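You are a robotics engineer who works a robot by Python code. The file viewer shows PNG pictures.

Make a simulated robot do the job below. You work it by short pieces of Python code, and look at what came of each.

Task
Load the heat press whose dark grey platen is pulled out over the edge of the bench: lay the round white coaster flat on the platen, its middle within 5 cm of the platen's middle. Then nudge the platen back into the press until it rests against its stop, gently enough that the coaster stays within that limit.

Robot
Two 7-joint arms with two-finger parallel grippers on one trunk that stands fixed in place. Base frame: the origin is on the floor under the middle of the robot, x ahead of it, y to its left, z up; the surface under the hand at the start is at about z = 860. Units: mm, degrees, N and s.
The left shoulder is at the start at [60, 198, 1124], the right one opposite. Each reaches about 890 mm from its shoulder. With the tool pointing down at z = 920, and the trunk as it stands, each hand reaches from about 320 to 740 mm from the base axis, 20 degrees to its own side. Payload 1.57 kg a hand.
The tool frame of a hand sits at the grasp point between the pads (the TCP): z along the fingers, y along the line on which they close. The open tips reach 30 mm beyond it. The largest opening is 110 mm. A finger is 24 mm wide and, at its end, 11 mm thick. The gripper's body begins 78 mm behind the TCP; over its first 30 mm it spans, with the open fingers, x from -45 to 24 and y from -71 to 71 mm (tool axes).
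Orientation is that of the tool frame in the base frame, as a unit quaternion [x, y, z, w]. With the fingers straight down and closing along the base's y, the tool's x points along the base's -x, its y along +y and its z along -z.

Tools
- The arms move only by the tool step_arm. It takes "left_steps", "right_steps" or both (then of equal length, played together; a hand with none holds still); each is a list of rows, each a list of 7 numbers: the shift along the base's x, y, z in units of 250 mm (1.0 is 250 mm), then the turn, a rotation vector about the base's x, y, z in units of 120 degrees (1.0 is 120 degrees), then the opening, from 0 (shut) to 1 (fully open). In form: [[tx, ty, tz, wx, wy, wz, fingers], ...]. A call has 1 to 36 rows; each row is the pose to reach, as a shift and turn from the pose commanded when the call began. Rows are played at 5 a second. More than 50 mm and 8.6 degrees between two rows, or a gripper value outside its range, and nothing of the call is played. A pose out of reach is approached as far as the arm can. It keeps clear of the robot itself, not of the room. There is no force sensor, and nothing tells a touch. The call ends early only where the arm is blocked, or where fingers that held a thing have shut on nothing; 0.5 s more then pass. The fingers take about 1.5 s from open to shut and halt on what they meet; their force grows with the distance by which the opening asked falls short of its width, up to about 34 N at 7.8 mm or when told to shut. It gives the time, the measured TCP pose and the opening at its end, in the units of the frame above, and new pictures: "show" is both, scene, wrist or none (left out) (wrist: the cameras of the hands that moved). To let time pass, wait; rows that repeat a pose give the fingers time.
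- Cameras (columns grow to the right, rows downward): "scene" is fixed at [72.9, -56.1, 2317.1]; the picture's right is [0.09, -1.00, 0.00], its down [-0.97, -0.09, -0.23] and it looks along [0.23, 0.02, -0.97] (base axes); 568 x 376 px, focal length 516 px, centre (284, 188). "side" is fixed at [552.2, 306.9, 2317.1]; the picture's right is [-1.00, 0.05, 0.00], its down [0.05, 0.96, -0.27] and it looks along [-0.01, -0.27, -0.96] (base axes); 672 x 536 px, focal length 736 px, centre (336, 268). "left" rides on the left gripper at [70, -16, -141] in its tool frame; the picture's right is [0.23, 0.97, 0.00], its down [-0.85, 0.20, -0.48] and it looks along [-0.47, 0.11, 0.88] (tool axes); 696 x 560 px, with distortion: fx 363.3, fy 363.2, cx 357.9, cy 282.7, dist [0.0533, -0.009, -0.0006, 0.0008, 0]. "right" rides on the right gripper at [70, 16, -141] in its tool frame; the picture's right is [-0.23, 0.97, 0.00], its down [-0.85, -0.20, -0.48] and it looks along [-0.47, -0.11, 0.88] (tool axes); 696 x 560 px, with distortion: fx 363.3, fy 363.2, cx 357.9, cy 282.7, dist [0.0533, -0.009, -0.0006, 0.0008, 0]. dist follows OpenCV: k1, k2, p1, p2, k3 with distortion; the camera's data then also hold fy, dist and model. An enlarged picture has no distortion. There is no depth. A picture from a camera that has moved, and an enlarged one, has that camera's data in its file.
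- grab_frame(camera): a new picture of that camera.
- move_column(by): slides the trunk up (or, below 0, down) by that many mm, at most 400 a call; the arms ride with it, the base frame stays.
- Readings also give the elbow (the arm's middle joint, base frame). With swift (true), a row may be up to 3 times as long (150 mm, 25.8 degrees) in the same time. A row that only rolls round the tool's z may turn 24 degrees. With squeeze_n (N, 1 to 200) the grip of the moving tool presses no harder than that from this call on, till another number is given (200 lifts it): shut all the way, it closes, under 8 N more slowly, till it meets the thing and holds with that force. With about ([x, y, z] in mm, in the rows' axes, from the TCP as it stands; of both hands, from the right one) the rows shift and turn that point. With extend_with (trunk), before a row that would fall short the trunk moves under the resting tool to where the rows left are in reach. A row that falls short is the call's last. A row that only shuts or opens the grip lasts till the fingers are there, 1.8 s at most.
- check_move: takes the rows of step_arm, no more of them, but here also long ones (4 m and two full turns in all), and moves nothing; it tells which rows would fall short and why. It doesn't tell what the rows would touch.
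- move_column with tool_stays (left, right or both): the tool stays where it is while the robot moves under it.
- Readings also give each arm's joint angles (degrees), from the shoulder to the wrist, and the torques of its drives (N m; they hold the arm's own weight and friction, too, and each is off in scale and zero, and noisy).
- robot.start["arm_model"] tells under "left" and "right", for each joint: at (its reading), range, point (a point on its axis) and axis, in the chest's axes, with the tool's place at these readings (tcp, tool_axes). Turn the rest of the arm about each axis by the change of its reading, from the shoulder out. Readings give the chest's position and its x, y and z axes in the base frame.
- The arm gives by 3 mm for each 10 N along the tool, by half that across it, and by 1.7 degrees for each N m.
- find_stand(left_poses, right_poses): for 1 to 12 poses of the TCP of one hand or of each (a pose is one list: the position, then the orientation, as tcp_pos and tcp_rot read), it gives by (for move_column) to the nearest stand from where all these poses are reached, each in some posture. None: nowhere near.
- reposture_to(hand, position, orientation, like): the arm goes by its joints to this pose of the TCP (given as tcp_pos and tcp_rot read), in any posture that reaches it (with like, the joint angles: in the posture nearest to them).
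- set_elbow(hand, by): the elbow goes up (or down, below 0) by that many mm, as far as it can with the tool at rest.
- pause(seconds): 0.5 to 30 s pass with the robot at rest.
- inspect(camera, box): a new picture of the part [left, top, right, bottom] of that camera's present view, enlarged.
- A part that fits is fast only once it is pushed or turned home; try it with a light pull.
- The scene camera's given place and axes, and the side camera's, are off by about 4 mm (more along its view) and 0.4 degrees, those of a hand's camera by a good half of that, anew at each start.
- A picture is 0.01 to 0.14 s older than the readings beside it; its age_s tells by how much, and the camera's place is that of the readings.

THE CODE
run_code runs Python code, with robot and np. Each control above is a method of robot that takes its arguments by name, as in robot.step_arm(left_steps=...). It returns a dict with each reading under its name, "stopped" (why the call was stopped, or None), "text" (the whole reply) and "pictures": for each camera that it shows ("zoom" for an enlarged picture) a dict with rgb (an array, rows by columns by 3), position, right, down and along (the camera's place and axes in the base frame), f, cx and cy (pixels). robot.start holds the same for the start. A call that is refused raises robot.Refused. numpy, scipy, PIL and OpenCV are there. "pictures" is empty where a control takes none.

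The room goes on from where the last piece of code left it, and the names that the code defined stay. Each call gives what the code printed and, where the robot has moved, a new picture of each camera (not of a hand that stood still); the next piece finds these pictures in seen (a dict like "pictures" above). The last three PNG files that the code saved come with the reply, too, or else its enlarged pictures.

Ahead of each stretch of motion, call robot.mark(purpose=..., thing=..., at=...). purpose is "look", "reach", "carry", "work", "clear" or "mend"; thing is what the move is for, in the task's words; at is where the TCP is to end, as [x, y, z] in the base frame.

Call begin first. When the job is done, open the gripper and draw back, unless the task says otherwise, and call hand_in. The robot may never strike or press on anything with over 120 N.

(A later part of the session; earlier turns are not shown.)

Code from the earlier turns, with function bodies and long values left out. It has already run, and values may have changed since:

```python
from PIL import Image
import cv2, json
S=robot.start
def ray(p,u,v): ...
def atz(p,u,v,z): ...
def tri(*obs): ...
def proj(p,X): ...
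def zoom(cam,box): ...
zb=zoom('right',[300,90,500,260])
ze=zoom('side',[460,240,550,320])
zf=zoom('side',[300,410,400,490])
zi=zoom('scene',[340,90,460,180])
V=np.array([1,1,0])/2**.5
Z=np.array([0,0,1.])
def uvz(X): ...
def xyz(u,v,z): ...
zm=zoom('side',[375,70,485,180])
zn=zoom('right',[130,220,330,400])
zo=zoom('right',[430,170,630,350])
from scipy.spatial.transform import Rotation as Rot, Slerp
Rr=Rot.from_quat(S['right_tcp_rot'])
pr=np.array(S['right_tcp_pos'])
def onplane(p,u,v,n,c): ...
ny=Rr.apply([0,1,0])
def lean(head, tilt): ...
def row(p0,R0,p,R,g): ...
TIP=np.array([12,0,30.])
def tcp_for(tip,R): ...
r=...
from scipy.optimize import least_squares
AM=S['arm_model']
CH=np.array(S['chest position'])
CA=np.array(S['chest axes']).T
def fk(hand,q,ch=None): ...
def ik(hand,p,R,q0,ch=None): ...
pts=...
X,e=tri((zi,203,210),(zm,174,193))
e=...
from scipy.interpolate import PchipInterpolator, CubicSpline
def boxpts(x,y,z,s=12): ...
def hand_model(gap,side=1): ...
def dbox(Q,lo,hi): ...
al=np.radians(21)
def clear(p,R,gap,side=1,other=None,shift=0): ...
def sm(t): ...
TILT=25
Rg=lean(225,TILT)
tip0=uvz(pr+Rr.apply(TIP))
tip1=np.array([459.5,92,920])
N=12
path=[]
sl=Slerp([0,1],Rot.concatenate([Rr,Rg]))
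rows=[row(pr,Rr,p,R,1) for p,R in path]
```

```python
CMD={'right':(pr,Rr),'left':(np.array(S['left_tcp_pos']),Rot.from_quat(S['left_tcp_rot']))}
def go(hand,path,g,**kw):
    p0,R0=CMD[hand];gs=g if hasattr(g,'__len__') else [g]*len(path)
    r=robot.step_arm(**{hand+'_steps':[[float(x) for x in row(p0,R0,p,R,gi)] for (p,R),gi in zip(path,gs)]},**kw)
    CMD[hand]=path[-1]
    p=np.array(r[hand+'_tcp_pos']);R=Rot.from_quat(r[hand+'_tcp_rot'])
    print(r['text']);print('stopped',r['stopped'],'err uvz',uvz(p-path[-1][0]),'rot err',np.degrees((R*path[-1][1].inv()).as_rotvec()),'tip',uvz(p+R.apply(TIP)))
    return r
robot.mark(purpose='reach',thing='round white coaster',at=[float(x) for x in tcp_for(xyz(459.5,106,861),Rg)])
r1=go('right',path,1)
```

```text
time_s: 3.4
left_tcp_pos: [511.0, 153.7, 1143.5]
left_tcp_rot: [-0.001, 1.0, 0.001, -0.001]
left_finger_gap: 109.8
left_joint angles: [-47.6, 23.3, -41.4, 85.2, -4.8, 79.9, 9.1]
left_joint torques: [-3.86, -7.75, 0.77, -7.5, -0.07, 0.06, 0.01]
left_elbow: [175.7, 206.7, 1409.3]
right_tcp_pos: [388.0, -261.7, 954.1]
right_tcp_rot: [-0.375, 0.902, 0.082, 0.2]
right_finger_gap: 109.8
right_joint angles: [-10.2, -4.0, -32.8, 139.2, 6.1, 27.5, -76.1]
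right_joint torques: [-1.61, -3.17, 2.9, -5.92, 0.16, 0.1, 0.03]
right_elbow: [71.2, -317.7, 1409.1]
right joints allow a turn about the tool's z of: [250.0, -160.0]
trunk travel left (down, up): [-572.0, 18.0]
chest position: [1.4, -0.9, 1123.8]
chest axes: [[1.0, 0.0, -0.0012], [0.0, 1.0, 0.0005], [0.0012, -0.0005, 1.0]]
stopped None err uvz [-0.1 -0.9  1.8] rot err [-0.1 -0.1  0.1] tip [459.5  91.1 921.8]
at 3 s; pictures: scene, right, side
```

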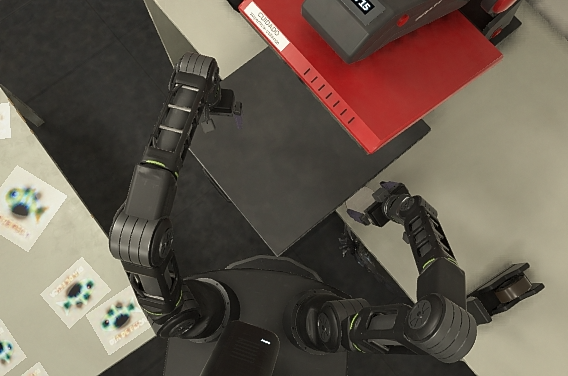

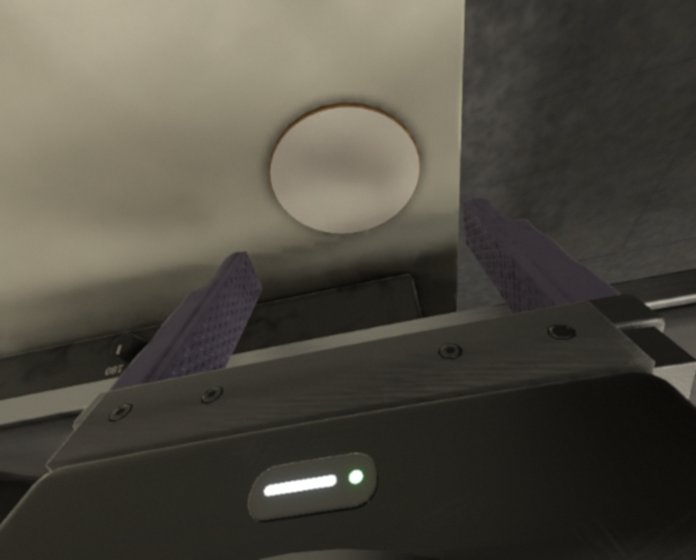

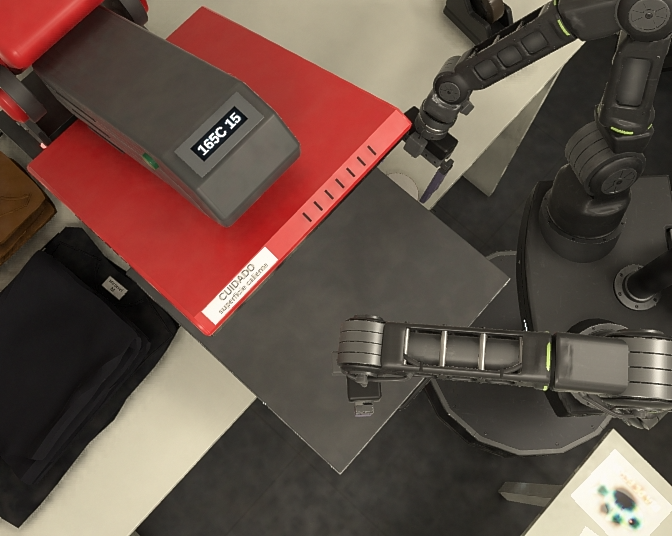

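```python
P1=dict(seen)
zs=zoom('right',[255,90,435,245])
from scipy.ndimage import map_coordinates,gaussian_filter
def rim(z,c,rx,ry,angs):
    im=gaussian_filter(z['rgb'].astype(float),(1,1,0));red=(im[...,0]-im[...,1])/(im.sum(2)+1)
    out=[]
    for a in angs:
        s=np.linspace(.85,1.15,181);xs=c[0]+rx*s*np.cos(a);ys=c[1]+ry*s*np.sin(a)
        b=map_coordinates(im[...,2],[ys,xs],order=1);k=np.argmin(np.gradient(b));out.append((xs[k],ys[k]))
    return np.array(out)
ang=np.linspace(0,2*np.pi,72,endpoint=False)
e0=rim(zb,(276,282),137,139,ang)
cc=proj(zs,atz(P1['right'],345,170,865))[0];rx=abs(proj(zs,atz(P1['right'],420,170,865))[0][0]-cc[0]);ry=abs(proj(zs,atz(P1['right'],345,233,865))[0][1]-cc[1])
e1=rim(zs,cc,rx,ry,ang)
def res(x):
    return np.concatenate([[np.linalg.norm(atz(z,*q,x[2])[:2]-x[:2])-x[3] for q in e] for z,e in((zb,e0),(zs,e1))])
s=least_squares(res,[400,-250,865,46],loss='soft_l1',f_scale=.3);print(s.x,uvz(s.x[:3]),np.median(abs(s.fun)))
for zz in (860,863,866,869):
  for z,e in((zb,e0),(zs,e1)):
    Q=np.array([uvz(atz(z,*q,zz))[:2] for q in e]);f=least_squares(lambda x:np.linalg.norm(Q-x[:2],axis=1)-x[2],[459,106,46],loss='soft_l1',f_scale=.3);print(zz,f.x.round(2).tolist(),np.median(abs(f.fun)).round(2))
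im=zs['rgb'].copy()
for q in e1: cv2.circle(im,(int(round(q[0])),int(round(q[1]))),1,(0,0,255),-1)
Image.fromarray(im).save('fit.png')
Image.fromarray(zs['rgb'][30:130,270:420]).resize((900,600),Image.BICUBIC).save('rim.png')
```

```text
[ 403.  -250.6  865.8   45.7] [462.2 107.8 865.8] 1.0015242209427235
860 [461.81, 108.57, 46.54] 0.05
860 [464.35, 112.4, 46.83] 0.05
863 [461.33, 108.07, 46.21] 0.05
863 [464.04, 110.14, 46.1] 0.05
866 [460.85, 107.57, 45.89] 0.05
866 [463.73, 107.87, 45.37] 0.05
869 [460.37, 107.08, 45.56] 0.05
869 [463.42, 105.6, 44.64] 0.05
at 3 s; pictures: fit.png, rim.png
```

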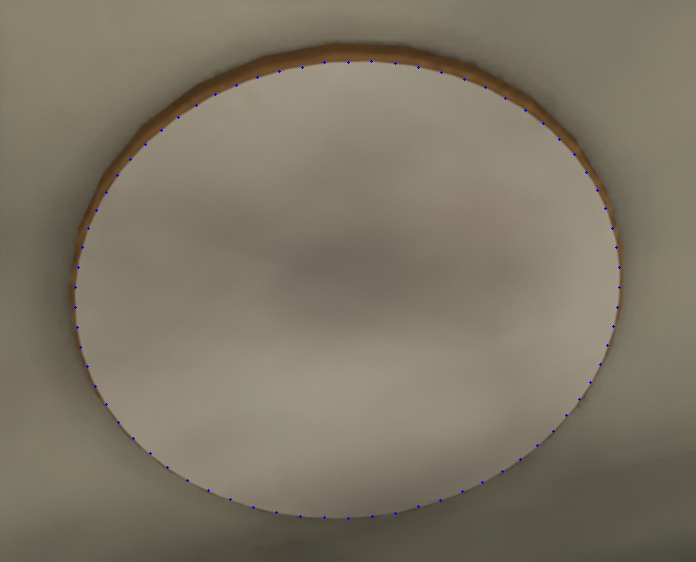

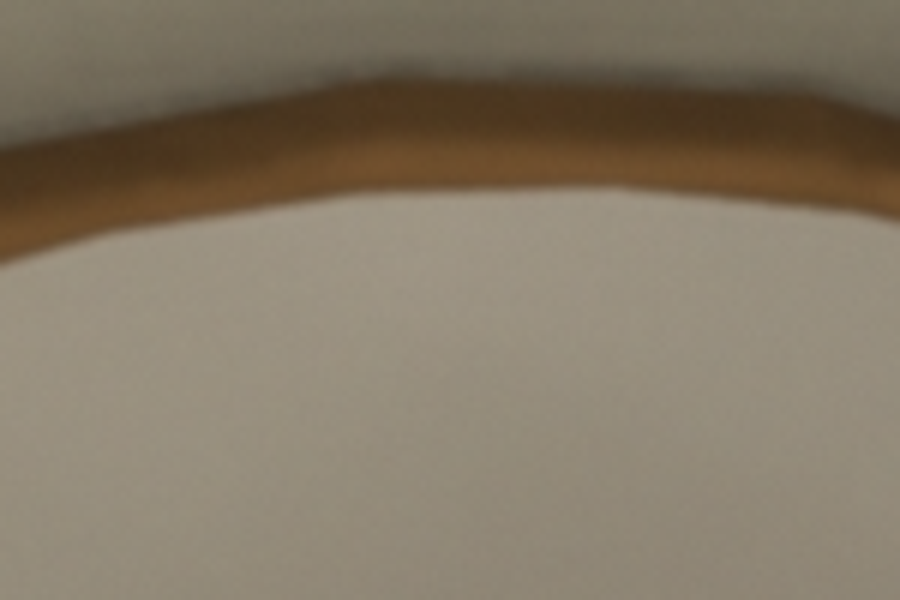

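```python
tip2=np.array([462.5,107.5,860.0])
path=[(tcp_for(xyz(*(tip1+(tip2-tip1)*np.array([min(1,s*1.15),min(1,s*1.1),s]))),Rg),Rg) for s in (.12,.38,.64,.83,.95,1)]
print([clear(p,R,110) for p,R in path])
robot.mark(purpose='reach',thing='round white coaster',at=[float(x) for x in path[-1][0]])
r2=go('right',path,1)
```

```text
[{'platen': 25, 'heat': 120, 'bench': 53}, {'platen': 27, 'heat': 123, 'bench': 37}, {'platen': 26, 'heat': 127, 'bench': 22}, {'platen': 18, 'heat': 131, 'bench': 10}, {'platen': 16, 'heat': 135, 'bench': 3}, {'platen': 16, 'heat': 137, 'bench': 0}]
time_s: 5.0
left_tcp_pos: [511.0, 153.8, 1143.5]
left_tcp_rot: [-0.001, 1.0, 0.0, 0.0]
left_finger_gap: 109.8
left_joint angles: [-47.6, 23.2, -41.4, 85.2, -4.8, 79.8, 9.1]
left_joint torques: [-3.74, -7.7, 0.77, -7.96, -0.04, 0.07, -0.05]
left_elbow: [176.7, 205.5, 1409.9]
right_tcp_pos: [401.3, -253.4, 892.7]
right_tcp_rot: [-0.375, 0.901, 0.083, 0.2]
right_finger_gap: 109.8
right_joint angles: [-3.7, 10.3, -29.2, 138.7, 34.4, 18.6, -104.1]
right_joint torques: [-2.23, -4.94, 2.31, -4.67, 0.22, 0.24, -0.07]
right_elbow: [146.1, -311.3, 1396.7]
right joints allow a turn about the tool's z of: [310.0, -160.0]
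trunk travel left (down, up): [-572.0, 18.0]
chest position: [1.7, -0.8, 1123.8]
chest axes: [[1.0, 0.0, -0.0014], [0.0, 1.0, 0.0005], [0.0014, -0.0005, 1.0]]
stopped None err uvz [ 0.4 -1.1  0.4] rot err [-0.  -0.   0.2] tip [463.  106.4 860.4]
at 5 s; pictures: scene, right, side
```

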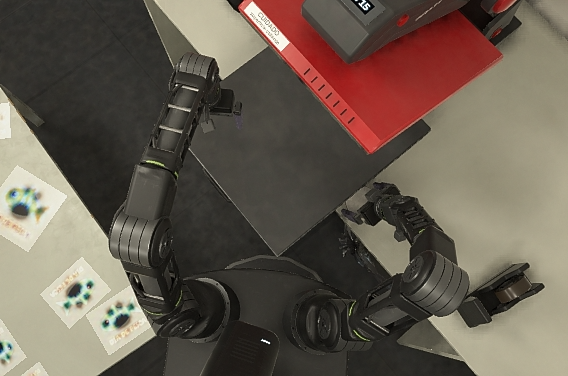

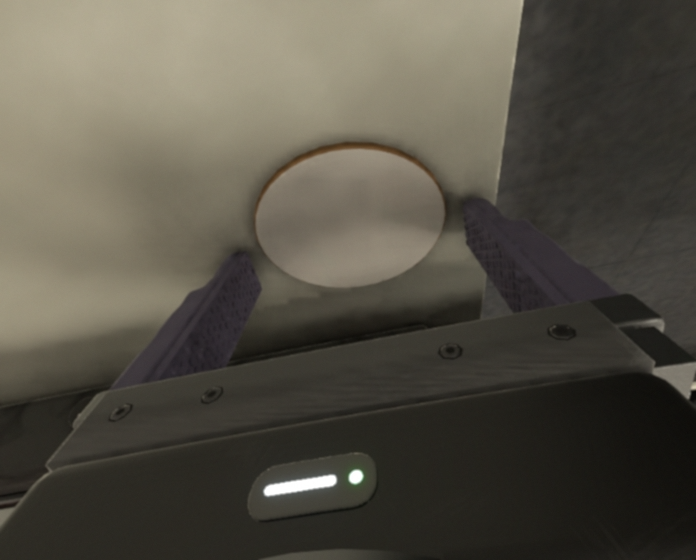

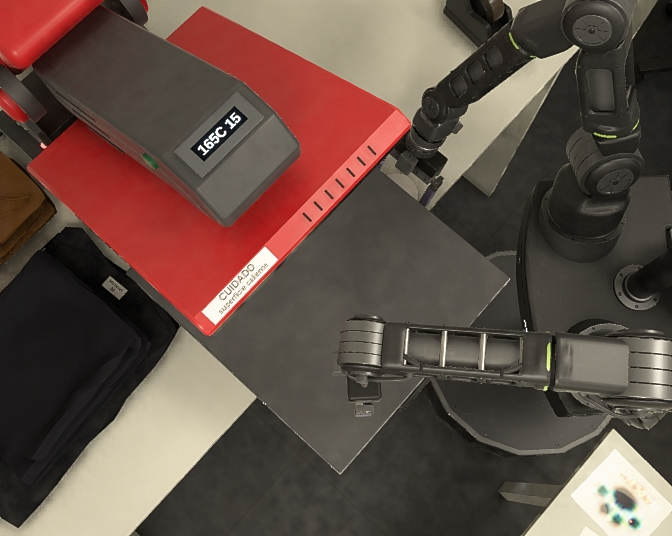

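```python
P2=dict(seen)
zt=zoom('right',[215,120,505,320])
def fitrim(z,p,c,rpt,bpt,zz):
    cc=proj(z,atz(p,*c,zz))[0];rx=abs(proj(z,atz(p,*rpt,zz))[0][0]-cc[0]);ry=abs(proj(z,atz(p,*bpt,zz))[0][1]-cc[1]);return rim(z,cc,rx,ry,ang)
e2=fitrim(zt,P2['right'],(350,218),(444,218),(350,287),864)
def circ(z,e,zz):
    Q=np.array([uvz(atz(z,*q,zz))[:2] for q in e]);f=least_squares(lambda x:np.linalg.norm(Q-x[:2],axis=1)-x[2],[*Q.mean(0),46],loss='soft_l1',f_scale=.3);return f.x.round(2).tolist(),np.median(abs(f.fun)).round(2)
for zz in (861,862,863,864,865,866):
    print(zz,circ(zb,e0,zz),circ(zs,e1,zz),circ(zt,e2,zz))
zu=zoom('right',[210,220,290,300]);zv=zoom('right',[425,170,505,250])
```

```text
861 ([461.65, 108.4, 46.43], np.float64(0.05)) ([464.24, 111.65, 46.58], np.float64(0.05)) ([463.77, 110.6, 46.42], np.float64(0.08))
862 ([461.49, 108.23, 46.32], np.float64(0.05)) ([464.14, 110.89, 46.34], np.float64(0.05)) ([463.63, 109.61, 46.06], np.float64(0.08))
863 ([461.33, 108.07, 46.21], np.float64(0.05)) ([464.04, 110.14, 46.1], np.float64(0.05)) ([463.49, 108.62, 45.71], np.float64(0.07))
864 ([461.17, 107.9, 46.1], np.float64(0.05)) ([463.93, 109.38, 45.85], np.float64(0.05)) ([463.36, 107.63, 45.35], np.float64(0.07))
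865 ([461.01, 107.74, 46.0], np.float64(0.05)) ([463.83, 108.62, 45.61], np.float64(0.05)) ([463.22, 106.63, 45.0], np.float64(0.07))
866 ([460.85, 107.57, 45.89], np.float64(0.05)) ([463.73, 107.87, 45.37], np.float64(0.05)) ([463.08, 105.64, 44.64], np.float64(0.07))
at 5 s; pictures: 034_zoom.png, 035_zoom.png, 036_zoom.png
```

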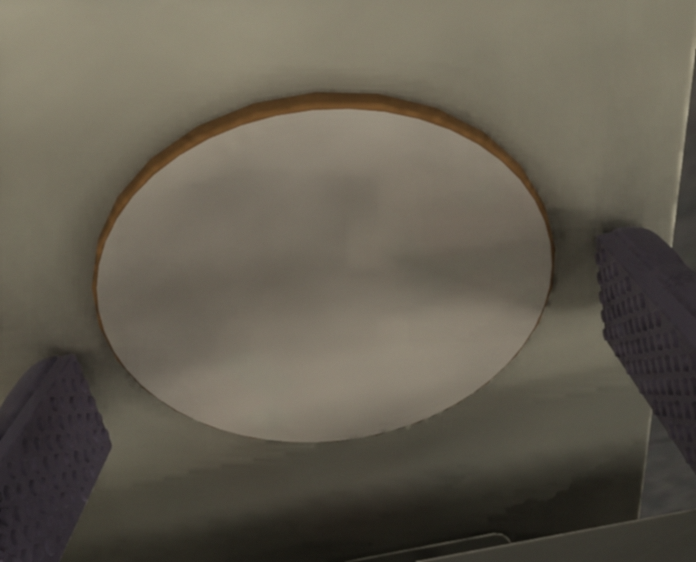

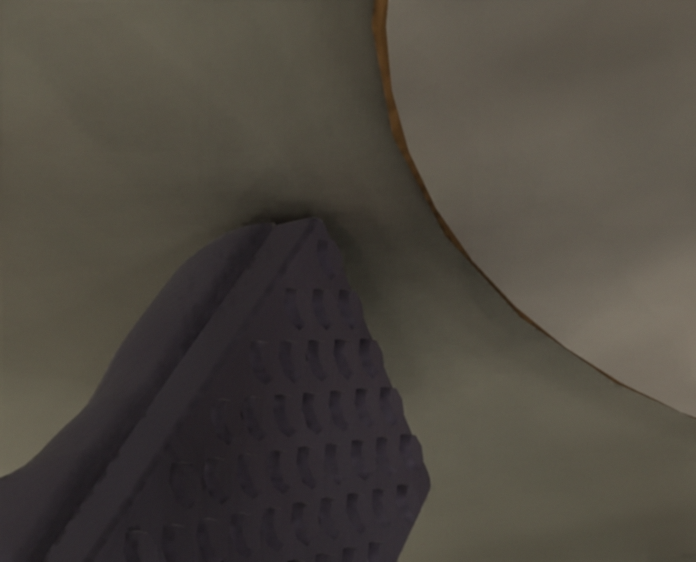

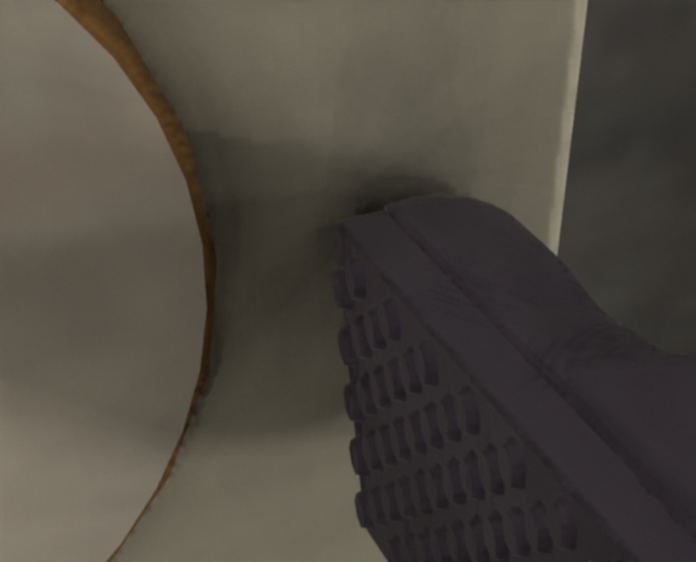

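```python
for zz in (858,860,862):
    a=uvz(atz(zu,320,217,zz));b=uvz(atz(zv,341,224,zz));print(zz,a,b,np.linalg.norm(a-b))
tip3=np.array([462.7,108.5,857.5])
robot.mark(purpose='reach',thing='round white coaster',at=[float(x) for x in tcp_for(xyz(*tip3),Rg)])
r3=go('right',[(tcp_for(xyz(*tip3),Rg),Rg)],1,show='wrist')
P3=r3['pictures'];zw=zoom('right',[215,120,505,320])
e3=fitrim(zw,P3['right'],(350,220),(445,220),(350,289),864)
for zz in (860,861,862,863):print(zz,circ(zw,e3,zz))
zu2=zoom('right',[210,220,290,300]);zv2=zoom('right',[425,170,505,250])
```

```text
858 [520.2 110.6 858. ] [407.  110.1 858. ] 113.17404313865217
860 [519.1 108.7 860. ] [407.6 108.1 860. ] 111.48108811787944
862 [518.  106.8 862. ] [408.2 106.2 862. ] 109.78813309710681
time_s: 5.5
left_tcp_pos: [511.1, 153.8, 1143.5]
left_tcp_rot: [-0.001, 1.0, 0.001, 0.0]
left_finger_gap: 109.8
left_joint angles: [-47.6, 23.3, -41.4, 85.2, -4.8, 79.8, 9.1]
left_joint torques: [-3.78, -7.75, 0.82, -7.82, -0.03, 0.02, -0.03]
left_elbow: [176.7, 205.5, 1409.9]
right_tcp_pos: [401.9, -251.2, 891.1]
right_tcp_rot: [-0.375, 0.902, 0.082, 0.199]
right_finger_gap: 109.7
right_joint angles: [-3.4, 10.8, -28.8, 138.5, 35.2, 18.5, -104.6]
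right_joint torques: [-1.63, -4.76, 2.21, -3.93, 0.14, 0.41, 0.05]
right_elbow: [151.1, -311.4, 1397.2]
right joints allow a turn about the tool's z of: [310.0, -160.0]
trunk travel left (down, up): [-572.0, 18.0]
chest position: [1.7, -0.8, 1123.9]
chest axes: [[1.0, 0.0, -0.0014], [0.0, 1.0, 0.0004], [0.0014, -0.0004, 1.0]]
stopped None err uvz [-0.9 -0.1  1.3] rot err [-0.2  0.1  0.1] tip [461.9 108.3 858.8]
860 ([464.64, 110.2, 46.55], np.float64(0.05))
861 ([464.5, 109.21, 46.19], np.float64(0.05))
862 ([464.37, 108.21, 45.82], np.float64(0.05))
863 ([464.23, 107.21, 45.46], np.float64(0.05))
at 6 s; pictures: scene, side, 038_zoom.png, 039_zoom.png, 040_zoom.png
```

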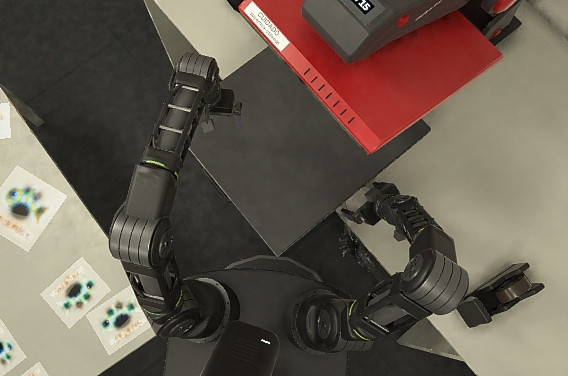

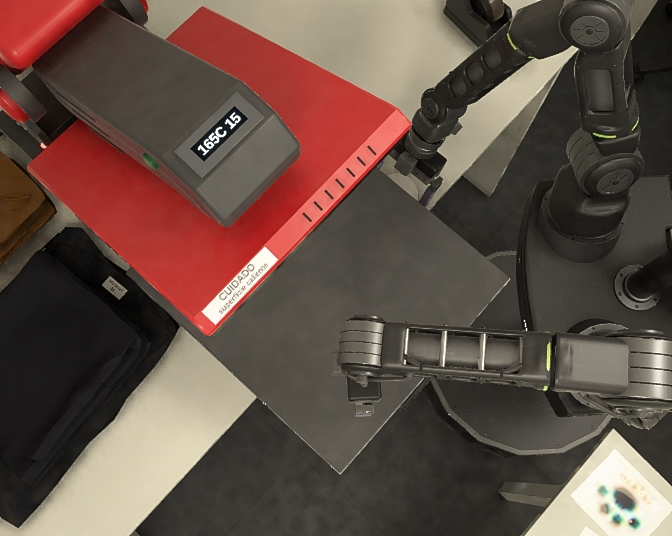

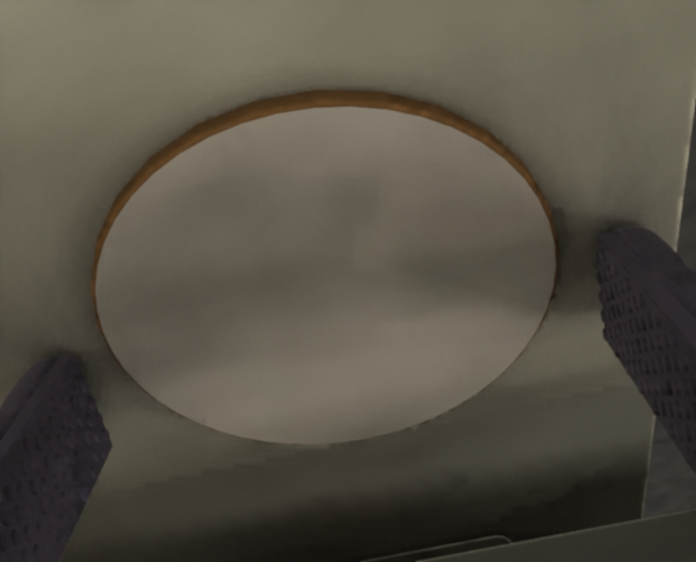

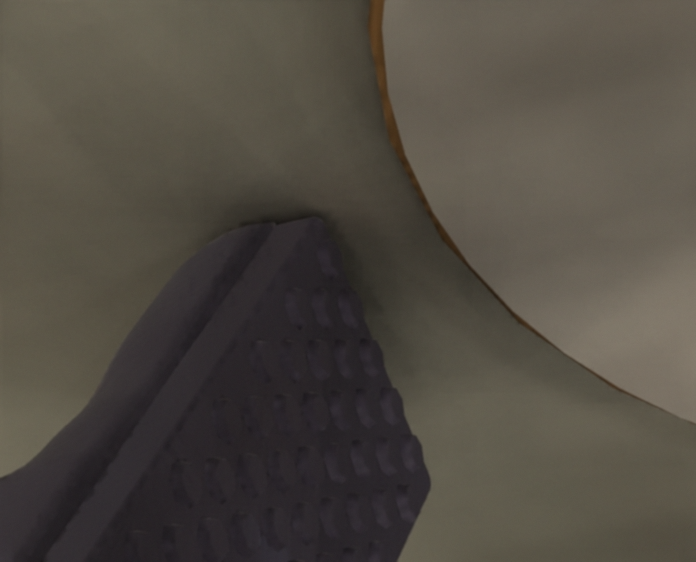

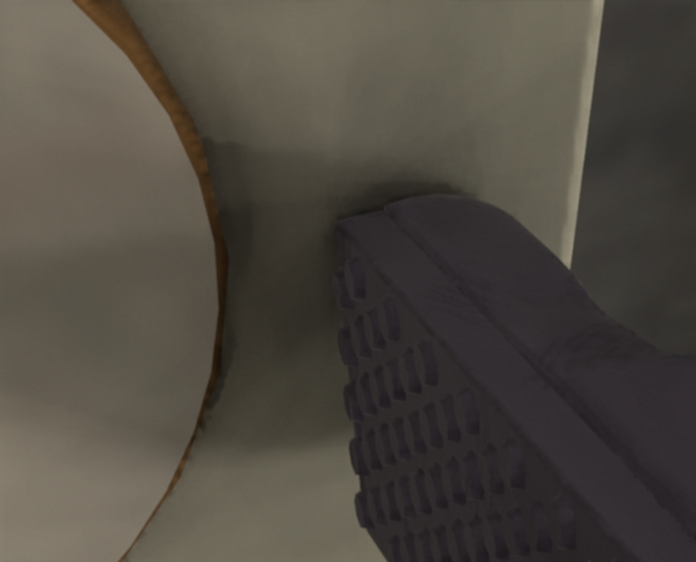

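```python
r4=go('right',[(tcp_for(xyz(*tip3),Rg),Rg)],0,squeeze_n=15)
zx=zoom('right',[215,120,505,320])
```

```text
time_s: 7.2
left_tcp_pos: [511.0, 153.9, 1143.4]
left_tcp_rot: [-0.001, 1.0, 0.001, 0.0]
left_finger_gap: 109.8
left_joint angles: [-47.6, 23.3, -41.4, 85.2, -4.8, 79.8, 9.1]
left_joint torques: [-3.92, -8.21, 0.54, -7.63, -0.03, 0.0, -0.02]
left_elbow: [178.4, 203.0, 1409.0]
right_tcp_pos: [401.9, -251.2, 891.1]
right_tcp_rot: [-0.376, 0.902, 0.083, 0.198]
right_finger_gap: 93.6
right_joint angles: [-3.4, 10.8, -28.8, 138.4, 34.9, 18.5, -104.4]
right_joint torques: [-2.74, -4.18, 2.07, -3.41, 0.07, 0.49, 0.02]
right_elbow: [149.7, -311.0, 1396.9]
right joints allow a turn about the tool's z of: [310.0, -160.0]
trunk travel left (down, up): [-572.0, 18.0]
chest position: [1.5, -0.7, 1123.8]
chest axes: [[1.0, 0.0001, -0.0013], [-0.0001, 1.0, 0.0004], [0.0013, -0.0004, 1.0]]
stopped None err uvz [-0.9 -0.1  1.3] rot err [-0.1  0.2  0.3] tip [461.8 108.2 858.8]
at 7 s; pictures: scene, right, side, 043_zoom.png
```

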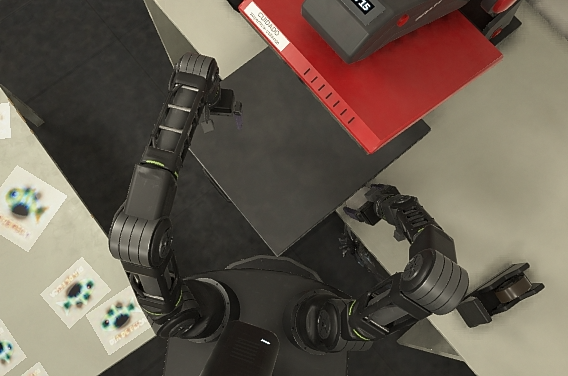

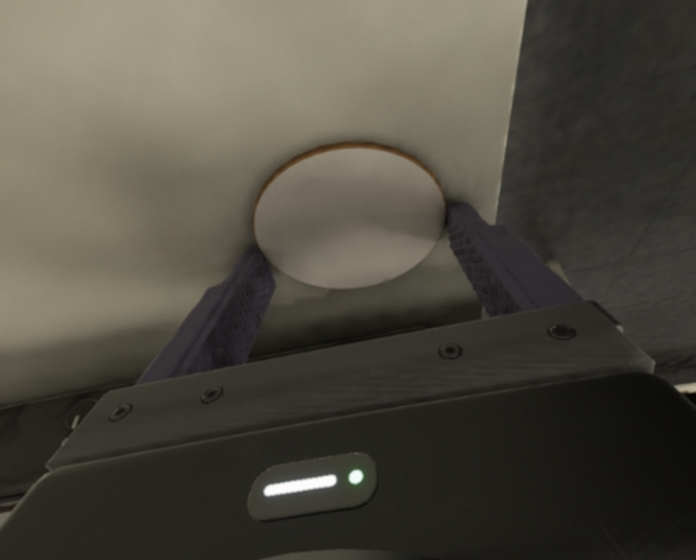

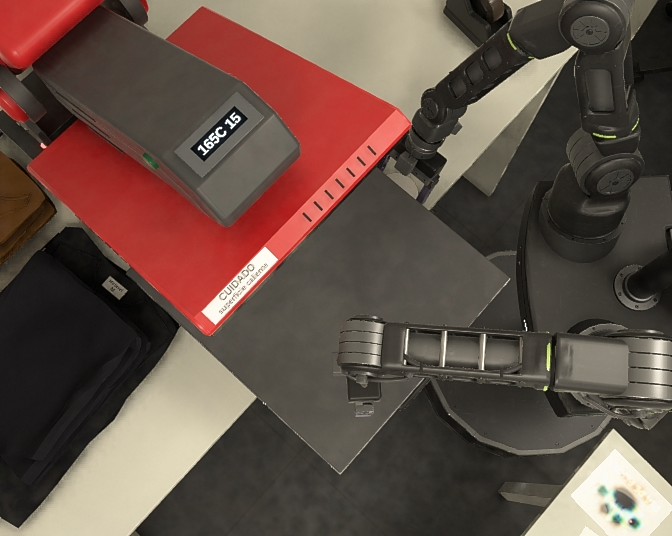

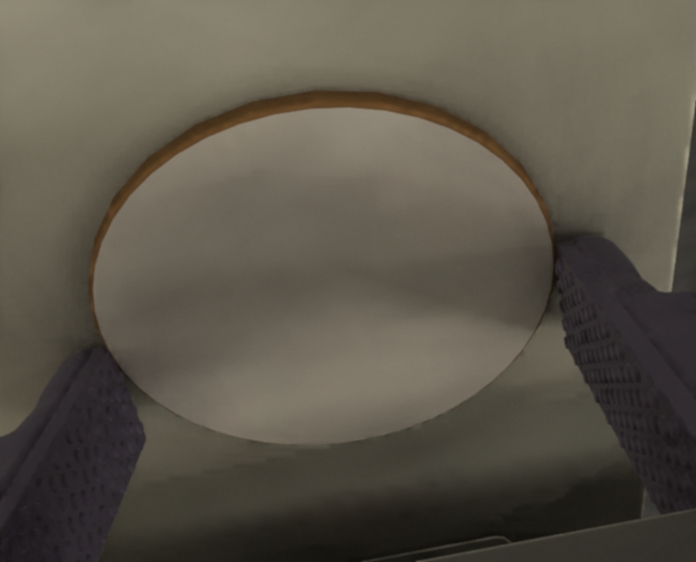

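```python
WP=np.array([[464.5,90,884,225],[468,62,925,225],[471,58,980,225],[474,92,1018,219],[468,175,1022,200],[452,275,1020,175],[437,367,1006,155]],float)
def spline(WP,N,w=None,ease=sm):
    w=np.ones(WP.shape[1]) if w is None else np.array(w)
    d=np.r_[0,np.cumsum(np.linalg.norm(np.diff(WP,axis=0)*w,axis=1))];f=PchipInterpolator(d/d[-1],WP)
    return f(ease(np.arange(1,N+1)/N))
def trap(t,a=.25):
    t=np.asarray(t);vm=1/(1-a)
    return np.where(t<a,vm*t*t/(2*a),np.where(t>1-a,1-vm*(1-t)**2/(2*a),vm*(t-a/2)))
lift=[(tcp_for(xyz(*q),Rg),Rg) for q in ([462.8,108,862],[463.3,103,871],[464,95,880],[464.5,90,884])]
carry=[];SH=xyz(183.1,-98.1,1124.1)
for q in spline(WP,22,ease=trap):
    R=lean(q[3],TILT);p=tcp_for(xyz(*q[:3]),R);carry.append((p,R))
    ring=q[:3]+47.5*np.stack([np.cos(ang),np.sin(ang),0*ang],1)
    print(q,round(np.linalg.norm(p-R.apply([0,0,243])-SH)),clear(p,R,94,other=(*CMD['left'],110)),'coaster',round(dbox(ring,[167,130,925],[707,604,990]).min()))
print(robot.check_move(right_steps=[row(*CMD['right'],p,R,0) for p,R in lift+carry])['text'])
```

```text
[464.7  88.1 885.8 225. ] 294 {'platen': 41, 'heat': 137, 'bench': 26, 'other': 353} coaster 39
[465.2  82.4 891.4 225. ] 293 {'platen': 44, 'heat': 139, 'bench': 31, 'other': 357} coaster 34
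[466.1  73.7 901.1 225. ] 292 {'platen': 48, 'heat': 142, 'bench': 41, 'other': 363} coaster 25
[467.3  64.8 915.5 225. ] 293 {'platen': 50, 'heat': 144, 'bench': 55, 'other': 368} coaster 20
[468.7  60.6 935.7 225. ] 298 {'platen': 48, 'heat': 141, 'bench': 76, 'other': 368} coaster 22
[470.   58.5 963.1 225. ] 306 {'platen': 50, 'heat': 127, 'bench': 103, 'other': 365} coaster 24
[471.6  59.8 988.1 224.7] 315 {'platen': 49, 'heat': 114, 'bench': 128, 'other': 361} coaster 23
[ 473.5   78.6 1011.7  221.5] 325 {'platen': 43, 'heat': 89, 'bench': 152, 'other': 339} coaster 22
[ 473.8  101.2 1019.   217.1] 328 {'platen': 37, 'heat': 67, 'bench': 159, 'other': 313} coaster 29
[ 472.4  126.7 1020.8  211.5] 328 {'platen': 33, 'heat': 44, 'bench': 161, 'other': 283} coaster 31
[ 470.   154.3 1021.8  205. ] 331 {'platen': 34, 'heat': 24, 'bench': 162, 'other': 251} coaster 32
[ 467.4  181.  1022.   198.6] 337 {'platen': 34, 'heat': 2, 'bench': 162, 'other': 222} coaster 32
[ 463.8  206.8 1021.8  192.1] 346 {'platen': 34, 'heat': -21, 'bench': 162, 'other': 195} coaster 32
[ 459.5  232.5 1021.3  185.5] 359 {'platen': 33, 'heat': -19, 'bench': 161, 'other': 170} coaster 31
[ 454.9  258.1 1020.6  179. ] 376 {'platen': 33, 'heat': -6, 'bench': 161, 'other': 149} coaster 31
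[ 450.6  283.8 1019.5  173. ] 396 {'platen': 32, 'heat': 6, 'bench': 160, 'other': 124} coaster 30
[ 446.5  308.8 1016.9  167.3] 418 {'platen': 29, 'heat': 15, 'bench': 157, 'other': 96} coaster 27
[ 443.1  329.8 1013.5  162.7] 438 {'platen': 26, 'heat': 23, 'bench': 154, 'other': 73} coaster 24
[ 440.4  346.1 1010.4  159.3] 454 {'platen': 22, 'heat': 28, 'bench': 150, 'other': 59} coaster 20
[ 438.5  357.7 1008.   156.9] 466 {'platen': 20, 'heat': 32, 'bench': 148, 'other': 47} coaster 18
[ 437.4  364.7 1006.5  155.5] 474 {'platen': 19, 'heat': 34, 'bench': 147, 'other': 38} coaster 17
[ 437.  367. 1006.  155.] 476 {'platen': 18, 'heat': 35, 'bench': 146, 'other': 35} coaster 16
every row is in reach
at 7 s; pictures: scene, side
```

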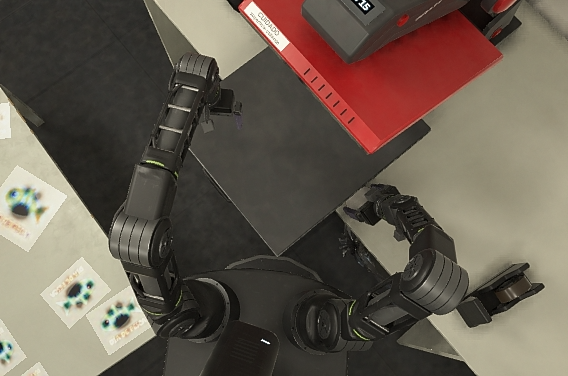

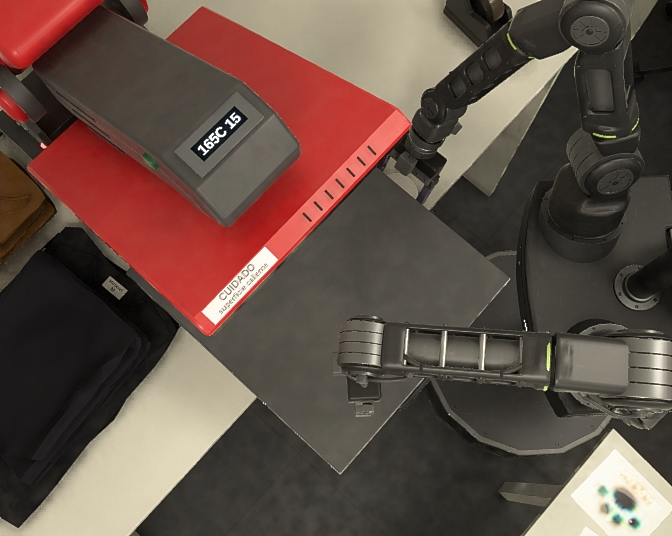

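```python
WP=np.array([[464.5,90,884,225],[464,62,925,225],[456,58,980,225],[432,95,1019,217],[403,180,1022,196],[405,275,1020,173],[437,367,1006,155]],float)
carry=[]
for q in spline(WP,22,ease=trap):
    R=lean(q[3],TILT);p=tcp_for(xyz(*q[:3]),R);carry.append((p,R))
    ring=q[:3]+47.5*np.stack([np.cos(ang),np.sin(ang),0*ang],1)
    print(q,round(np.linalg.norm(p-R.apply([0,0,243])-SH)),clear(p,R,94,other=(*CMD['left'],110)),'coaster',round(dbox(ring,[167,130,925],[707,604,990]).min()))
print(robot.check_move(right_steps=[row(*CMD['right'],p,R,0) for p,R in lift+carry])['text'])
```

```text
[464.5  88.  885.9 225. ] 293 {'platen': 41, 'heat': 137, 'bench': 26, 'other': 353} coaster 39
[464.5  82.2 891.7 225. ] 292 {'platen': 44, 'heat': 139, 'bench': 32, 'other': 357} coaster 33
[464.4  73.3 901.7 225. ] 291 {'platen': 48, 'heat': 142, 'bench': 42, 'other': 362} coaster 25
[464.2  64.3 916.6 225. ] 290 {'platen': 50, 'heat': 144, 'bench': 57, 'other': 367} coaster 20
[463.2  60.5 937.6 225. ] 293 {'platen': 48, 'heat': 141, 'bench': 78, 'other': 367} coaster 22
[459.2  58.4 965.7 225. ] 296 {'platen': 50, 'heat': 127, 'bench': 106, 'other': 362} coaster 24
[452.6  60.4 989.9 224.5] 298 {'platen': 49, 'heat': 116, 'bench': 130, 'other': 355} coaster 22
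[ 440.5   78.8 1011.6  220.6] 295 {'platen': 42, 'heat': 94, 'bench': 152, 'other': 329} coaster 22
[ 429.2  100.7 1019.5  215.7] 289 {'platen': 37, 'heat': 75, 'bench': 159, 'other': 299} coaster 29
[ 417.8  124.6 1020.9  209.9] 283 {'platen': 33, 'heat': 58, 'bench': 161, 'other': 267} coaster 31
[ 407.7  151.2 1021.7  203.2] 283 {'platen': 34, 'heat': 44, 'bench': 162, 'other': 232} coaster 32
[ 403.   178.1 1022.   196.5] 292 {'platen': 34, 'heat': 40, 'bench': 162, 'other': 199} coaster 32
[ 403.1  204.6 1021.8  189.9] 309 {'platen': 34, 'heat': 34, 'bench': 162, 'other': 168} coaster 32
[ 403.6  231.6 1021.3  183.1] 330 {'platen': 33, 'heat': 40, 'bench': 161, 'other': 140} coaster 31
[ 404.4  258.6 1020.6  176.7] 354 {'platen': 33, 'heat': 47, 'bench': 161, 'other': 115} coaster 31
[ 405.8  284.8 1019.5  170.9] 380 {'platen': 31, 'heat': 49, 'bench': 159, 'other': 95} coaster 29
[ 411.5  310.  1016.8  165.7] 408 {'platen': 29, 'heat': 50, 'bench': 157, 'other': 74} coaster 27
[ 419.3  330.7 1013.5  161.6] 432 {'platen': 25, 'heat': 48, 'bench': 153, 'other': 56} coaster 23
[ 426.6  346.7 1010.4  158.6] 451 {'platen': 22, 'heat': 42, 'bench': 150, 'other': 48} coaster 20
[ 432.3  358.  1008.   156.6] 465 {'platen': 20, 'heat': 38, 'bench': 148, 'other': 43} coaster 18
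[ 435.8  364.8 1006.5  155.4] 473 {'platen': 19, 'heat': 36, 'bench': 147, 'other': 37} coaster 17
[ 437.  367. 1006.  155.] 476 {'platen': 18, 'heat': 35, 'bench': 146, 'other': 35} coaster 16
every row is in reach
at 7 s; pictures: scene, side
```

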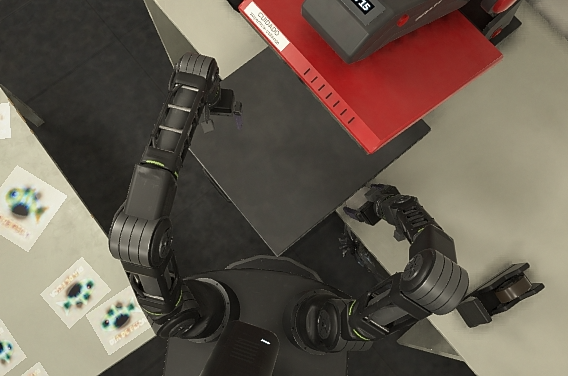

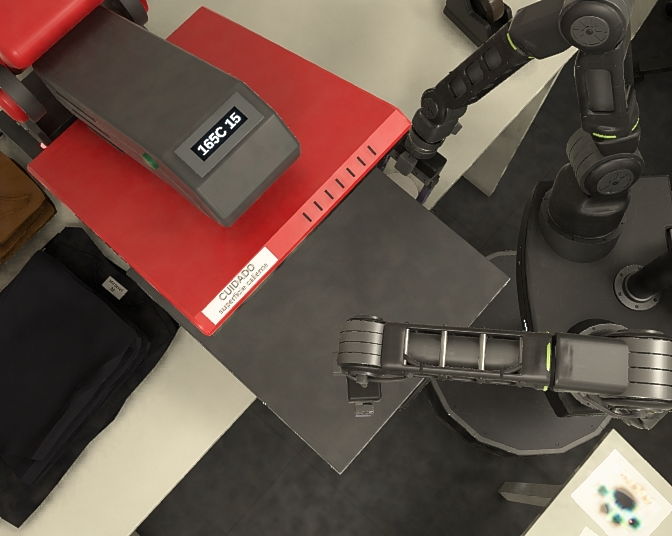

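```python
Rp=lean(155,TILT)
robot.mark(purpose='carry',thing='round white coaster',at=[float(x) for x in tcp_for(xyz(437,367,989),Rp)])
r5=go('right',lift,0)
zy=zoom('right',[215,120,505,320])
```

```text
time_s: 8.6
left_tcp_pos: [511.2, 153.7, 1143.4]
left_tcp_rot: [-0.001, 1.0, 0.001, -0.001]
left_finger_gap: 109.8
left_joint angles: [-47.6, 23.3, -41.4, 85.2, -4.8, 79.9, 9.1]
left_joint torques: [-4.16, -8.33, 0.85, -7.72, -0.08, 0.0, 0.04]
left_elbow: [178.4, 203.0, 1409.0]
right_tcp_pos: [389.7, -266.4, 917.4]
right_tcp_rot: [-0.376, 0.901, 0.083, 0.197]
right_finger_gap: 93.6
right_joint angles: [-7.7, 3.9, -34.4, 139.2, 21.4, 22.7, -93.3]
right_joint torques: [-2.1, -4.16, 2.2, -5.95, 0.17, 0.3, 0.01]
right_elbow: [113.5, -315.9, 1408.2]
right joints allow a turn about the tool's z of: [300.0, -80.0]
trunk travel left (down, up): [-572.0, 18.0]
chest position: [1.6, -0.9, 1123.8]
chest axes: [[1.0, 0.0, -0.0013], [0.0, 1.0, 0.0005], [0.0013, -0.0005, 1.0]]
stopped None err uvz [-0.6 -1.   1.1] rot err [-0.2  0.3  0.3] tip [463.9  88.8 885.1]
at 9 s; pictures: scene, right, side, 050_zoom.png
```

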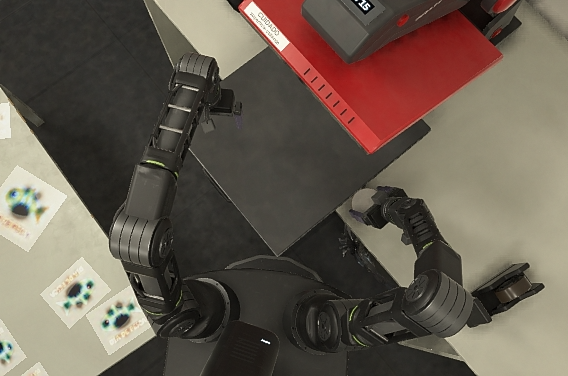

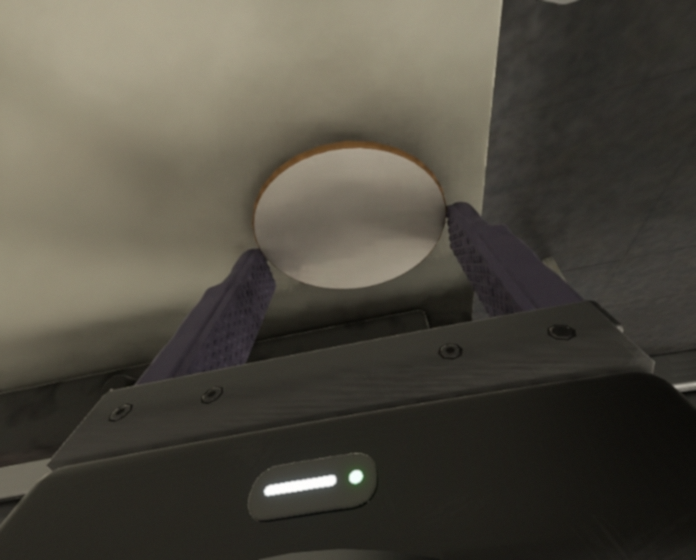

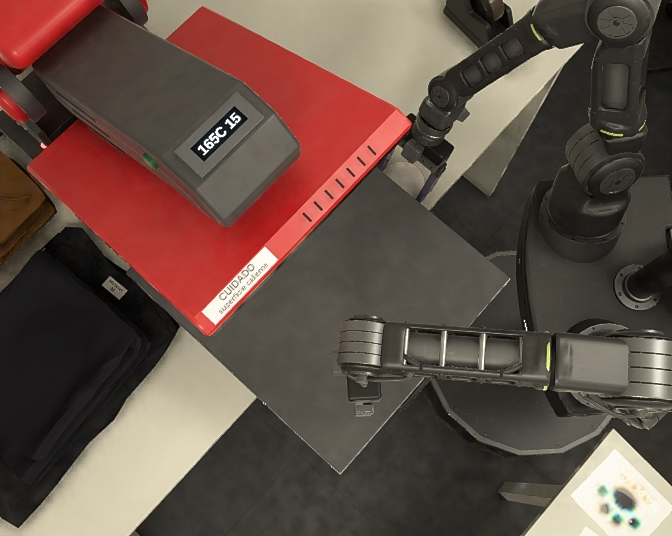

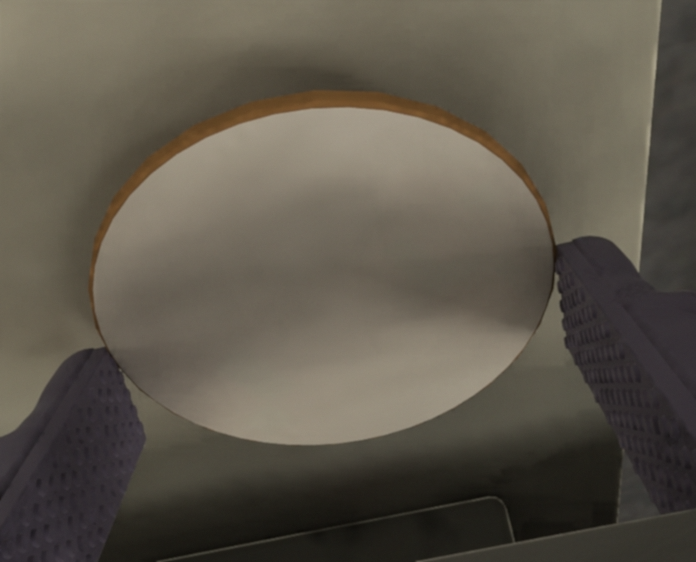

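```python
P5=dict(seen)
r6=go('right',carry,0)
```

```text
time_s: 13.6
left_tcp_pos: [511.1, 154.4, 1143.4]
left_tcp_rot: [-0.001, 1.0, 0.0, -0.001]
left_finger_gap: 109.8
left_joint angles: [-47.7, 23.1, -41.5, 85.3, -4.9, 79.8, 9.2]
left_joint torques: [-3.9, -7.68, 0.57, -8.22, -0.03, 0.1, 0.0]
left_elbow: [175.0, 207.0, 1414.0]
right_tcp_pos: [567.0, -48.6, 1040.5]
right_tcp_rot: [0.21, 0.953, -0.046, 0.212]
right_finger_gap: 93.6
right_joint angles: [-7.7, 33.2, 27.2, 98.9, -61.9, 63.0, 87.3]
right_joint torques: [-3.86, -9.5, 4.18, -7.71, -0.52, 0.14, -0.04]
right_elbow: [253.0, -241.7, 1365.7]
right joints allow a turn about the tool's z of: [90.0, -260.0]
trunk travel left (down, up): [-572.0, 18.0]
chest position: [2.5, 0.5, 1123.7]
chest axes: [[1.0, 0.0, -0.0019], [0.0, 1.0, -0.0001], [0.0019, 0.0001, 1.0]]
stopped None err uvz [-0.   0.2  2.2] rot err [ 0.  -0.1  0.2] tip [ 437.   367.2 1008.2]
at 14 s; pictures: scene, right, side
```

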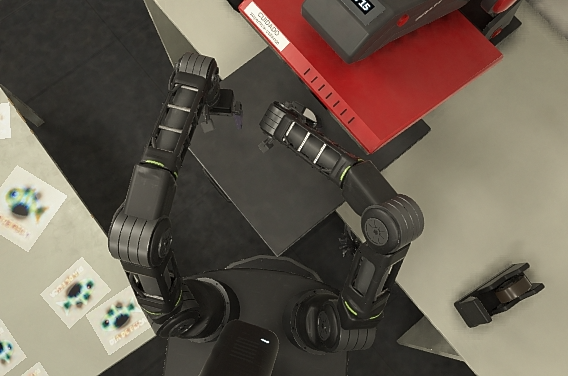

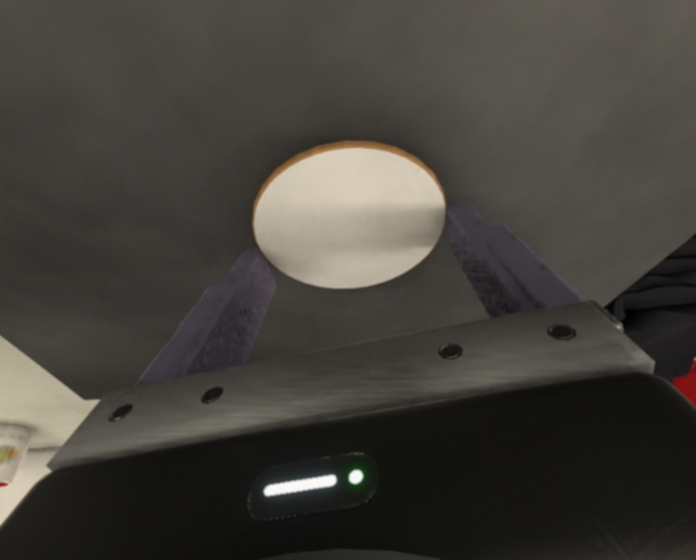

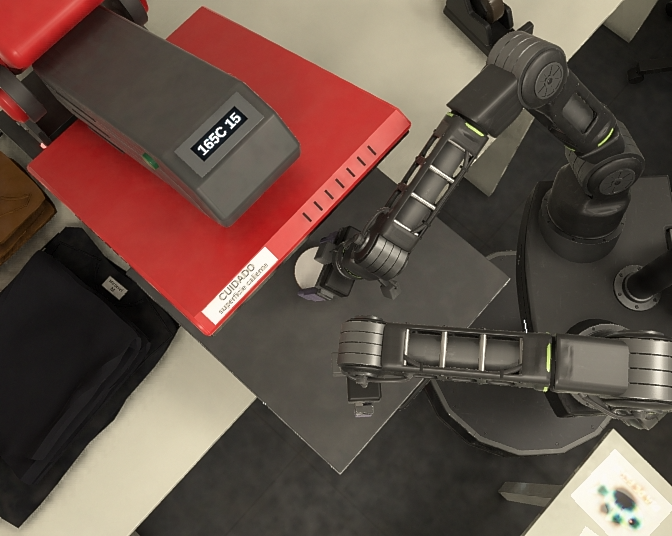

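```python
P6=dict(seen)
y1=zoom('right',[0,310,130,420]);y2=zoom('right',[580,215,696,320])
for zz in (984,986,988,990,992):
    print(zz,[uvz(atz(P6['right'],*q,zz))[:2] for q in [(0,335),(84,399),(695,235),(608,305)]],'overhead width',(atz(zf,270,430,zz)-atz(ze,370,260,zz))@V)
```

```text
984 [array([580.6, 136.9]), array([707.6, 139. ]), array([460. , 603.2]), array([544. , 604.1])] overhead width 474.837958887438
986 [array([577.1, 139.6]), array([702.5, 141.6]), array([458.1, 599.8]), array([541. , 600.7])] overhead width 474.12557728232593
988 [array([573.6, 142.2]), array([697.4, 144.2]), array([456.2, 596.3]), array([538. , 597.2])] overhead width 473.4131956772139
990 [array([570.2, 144.8]), array([692.3, 146.8]), array([454.3, 592.9]), array([535. , 593.8])] overhead width 472.7008140721019
992 [array([566.7, 147.4]), array([687.2, 149.4]), array([452.4, 589.4]), array([532. , 590.3])] overhead width 471.9884324669898
at 14 s; pictures: 054_zoom.png, 055_zoom.png
```

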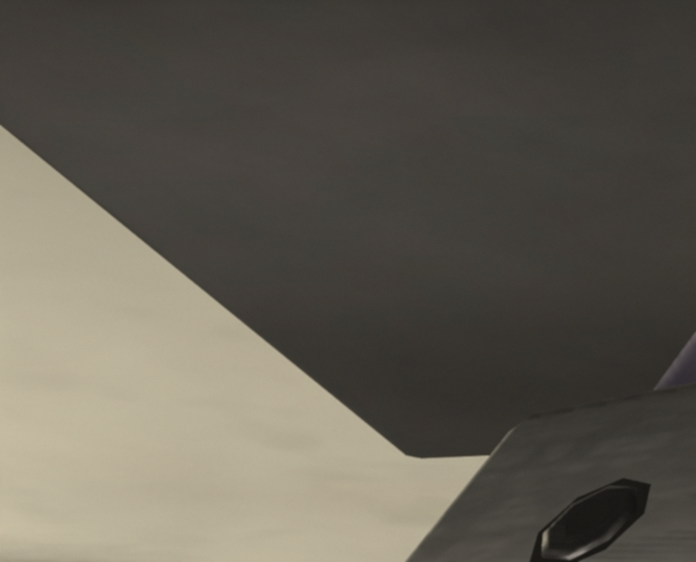

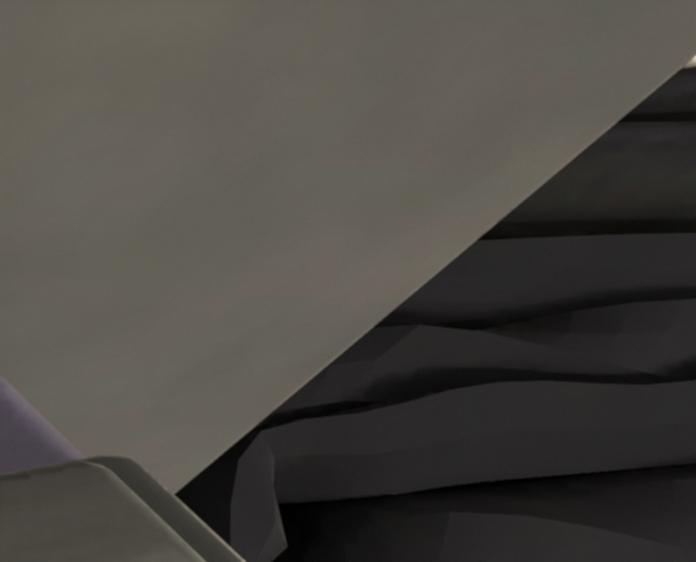

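```python
tA=np.array([437,367,1006.]);tB=np.array([439,369,982.0])
robot.mark(purpose='carry',thing='round white coaster',at=[float(x) for x in tcp_for(xyz(*tB),Rp)])
r7=go('right',[(tcp_for(xyz(*(tA+(tB-tA)*np.array([min(1,1.4*s),min(1,1.4*s),s]))),Rp),Rp) for s in (.2,.5,.72,.86,.95,1)],0)
y3=zoom('right',[215,120,505,320])
```

```text
time_s: 14.8
left_tcp_pos: [511.0, 154.4, 1143.4]
left_tcp_rot: [-0.001, 1.0, 0.0, 0.0]
left_finger_gap: 109.8
left_joint angles: [-47.7, 23.1, -41.5, 85.4, -4.9, 79.8, 9.2]
left_joint torques: [-3.91, -7.8, 0.57, -7.85, -0.05, 0.02, -0.02]
left_elbow: [175.0, 207.0, 1414.0]
right_tcp_pos: [568.5, -48.8, 1017.3]
right_tcp_rot: [0.21, 0.953, -0.047, 0.212]
right_finger_gap: 93.6
right_joint angles: [-7.8, 35.2, 25.7, 99.7, -63.9, 60.8, 89.4]
right_joint torques: [-4.03, -8.5, 3.88, -7.29, -0.38, 0.05, 0.08]
right_elbow: [262.3, -236.9, 1355.4]
right joints allow a turn about the tool's z of: [90.0, -260.0]
trunk travel left (down, up): [-572.0, 18.0]
chest position: [2.4, 0.6, 1123.8]
chest axes: [[1.0, 0.0, -0.0018], [0.0, 1.0, -0.0001], [0.0018, 0.0001, 1.0]]
stopped None err uvz [-0.8 -0.9  3. ] rot err [-0.1 -0.1  0.1] tip [438.2 368.1 985. ]
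at 15 s; pictures: scene, right, side, 057_zoom.png
```

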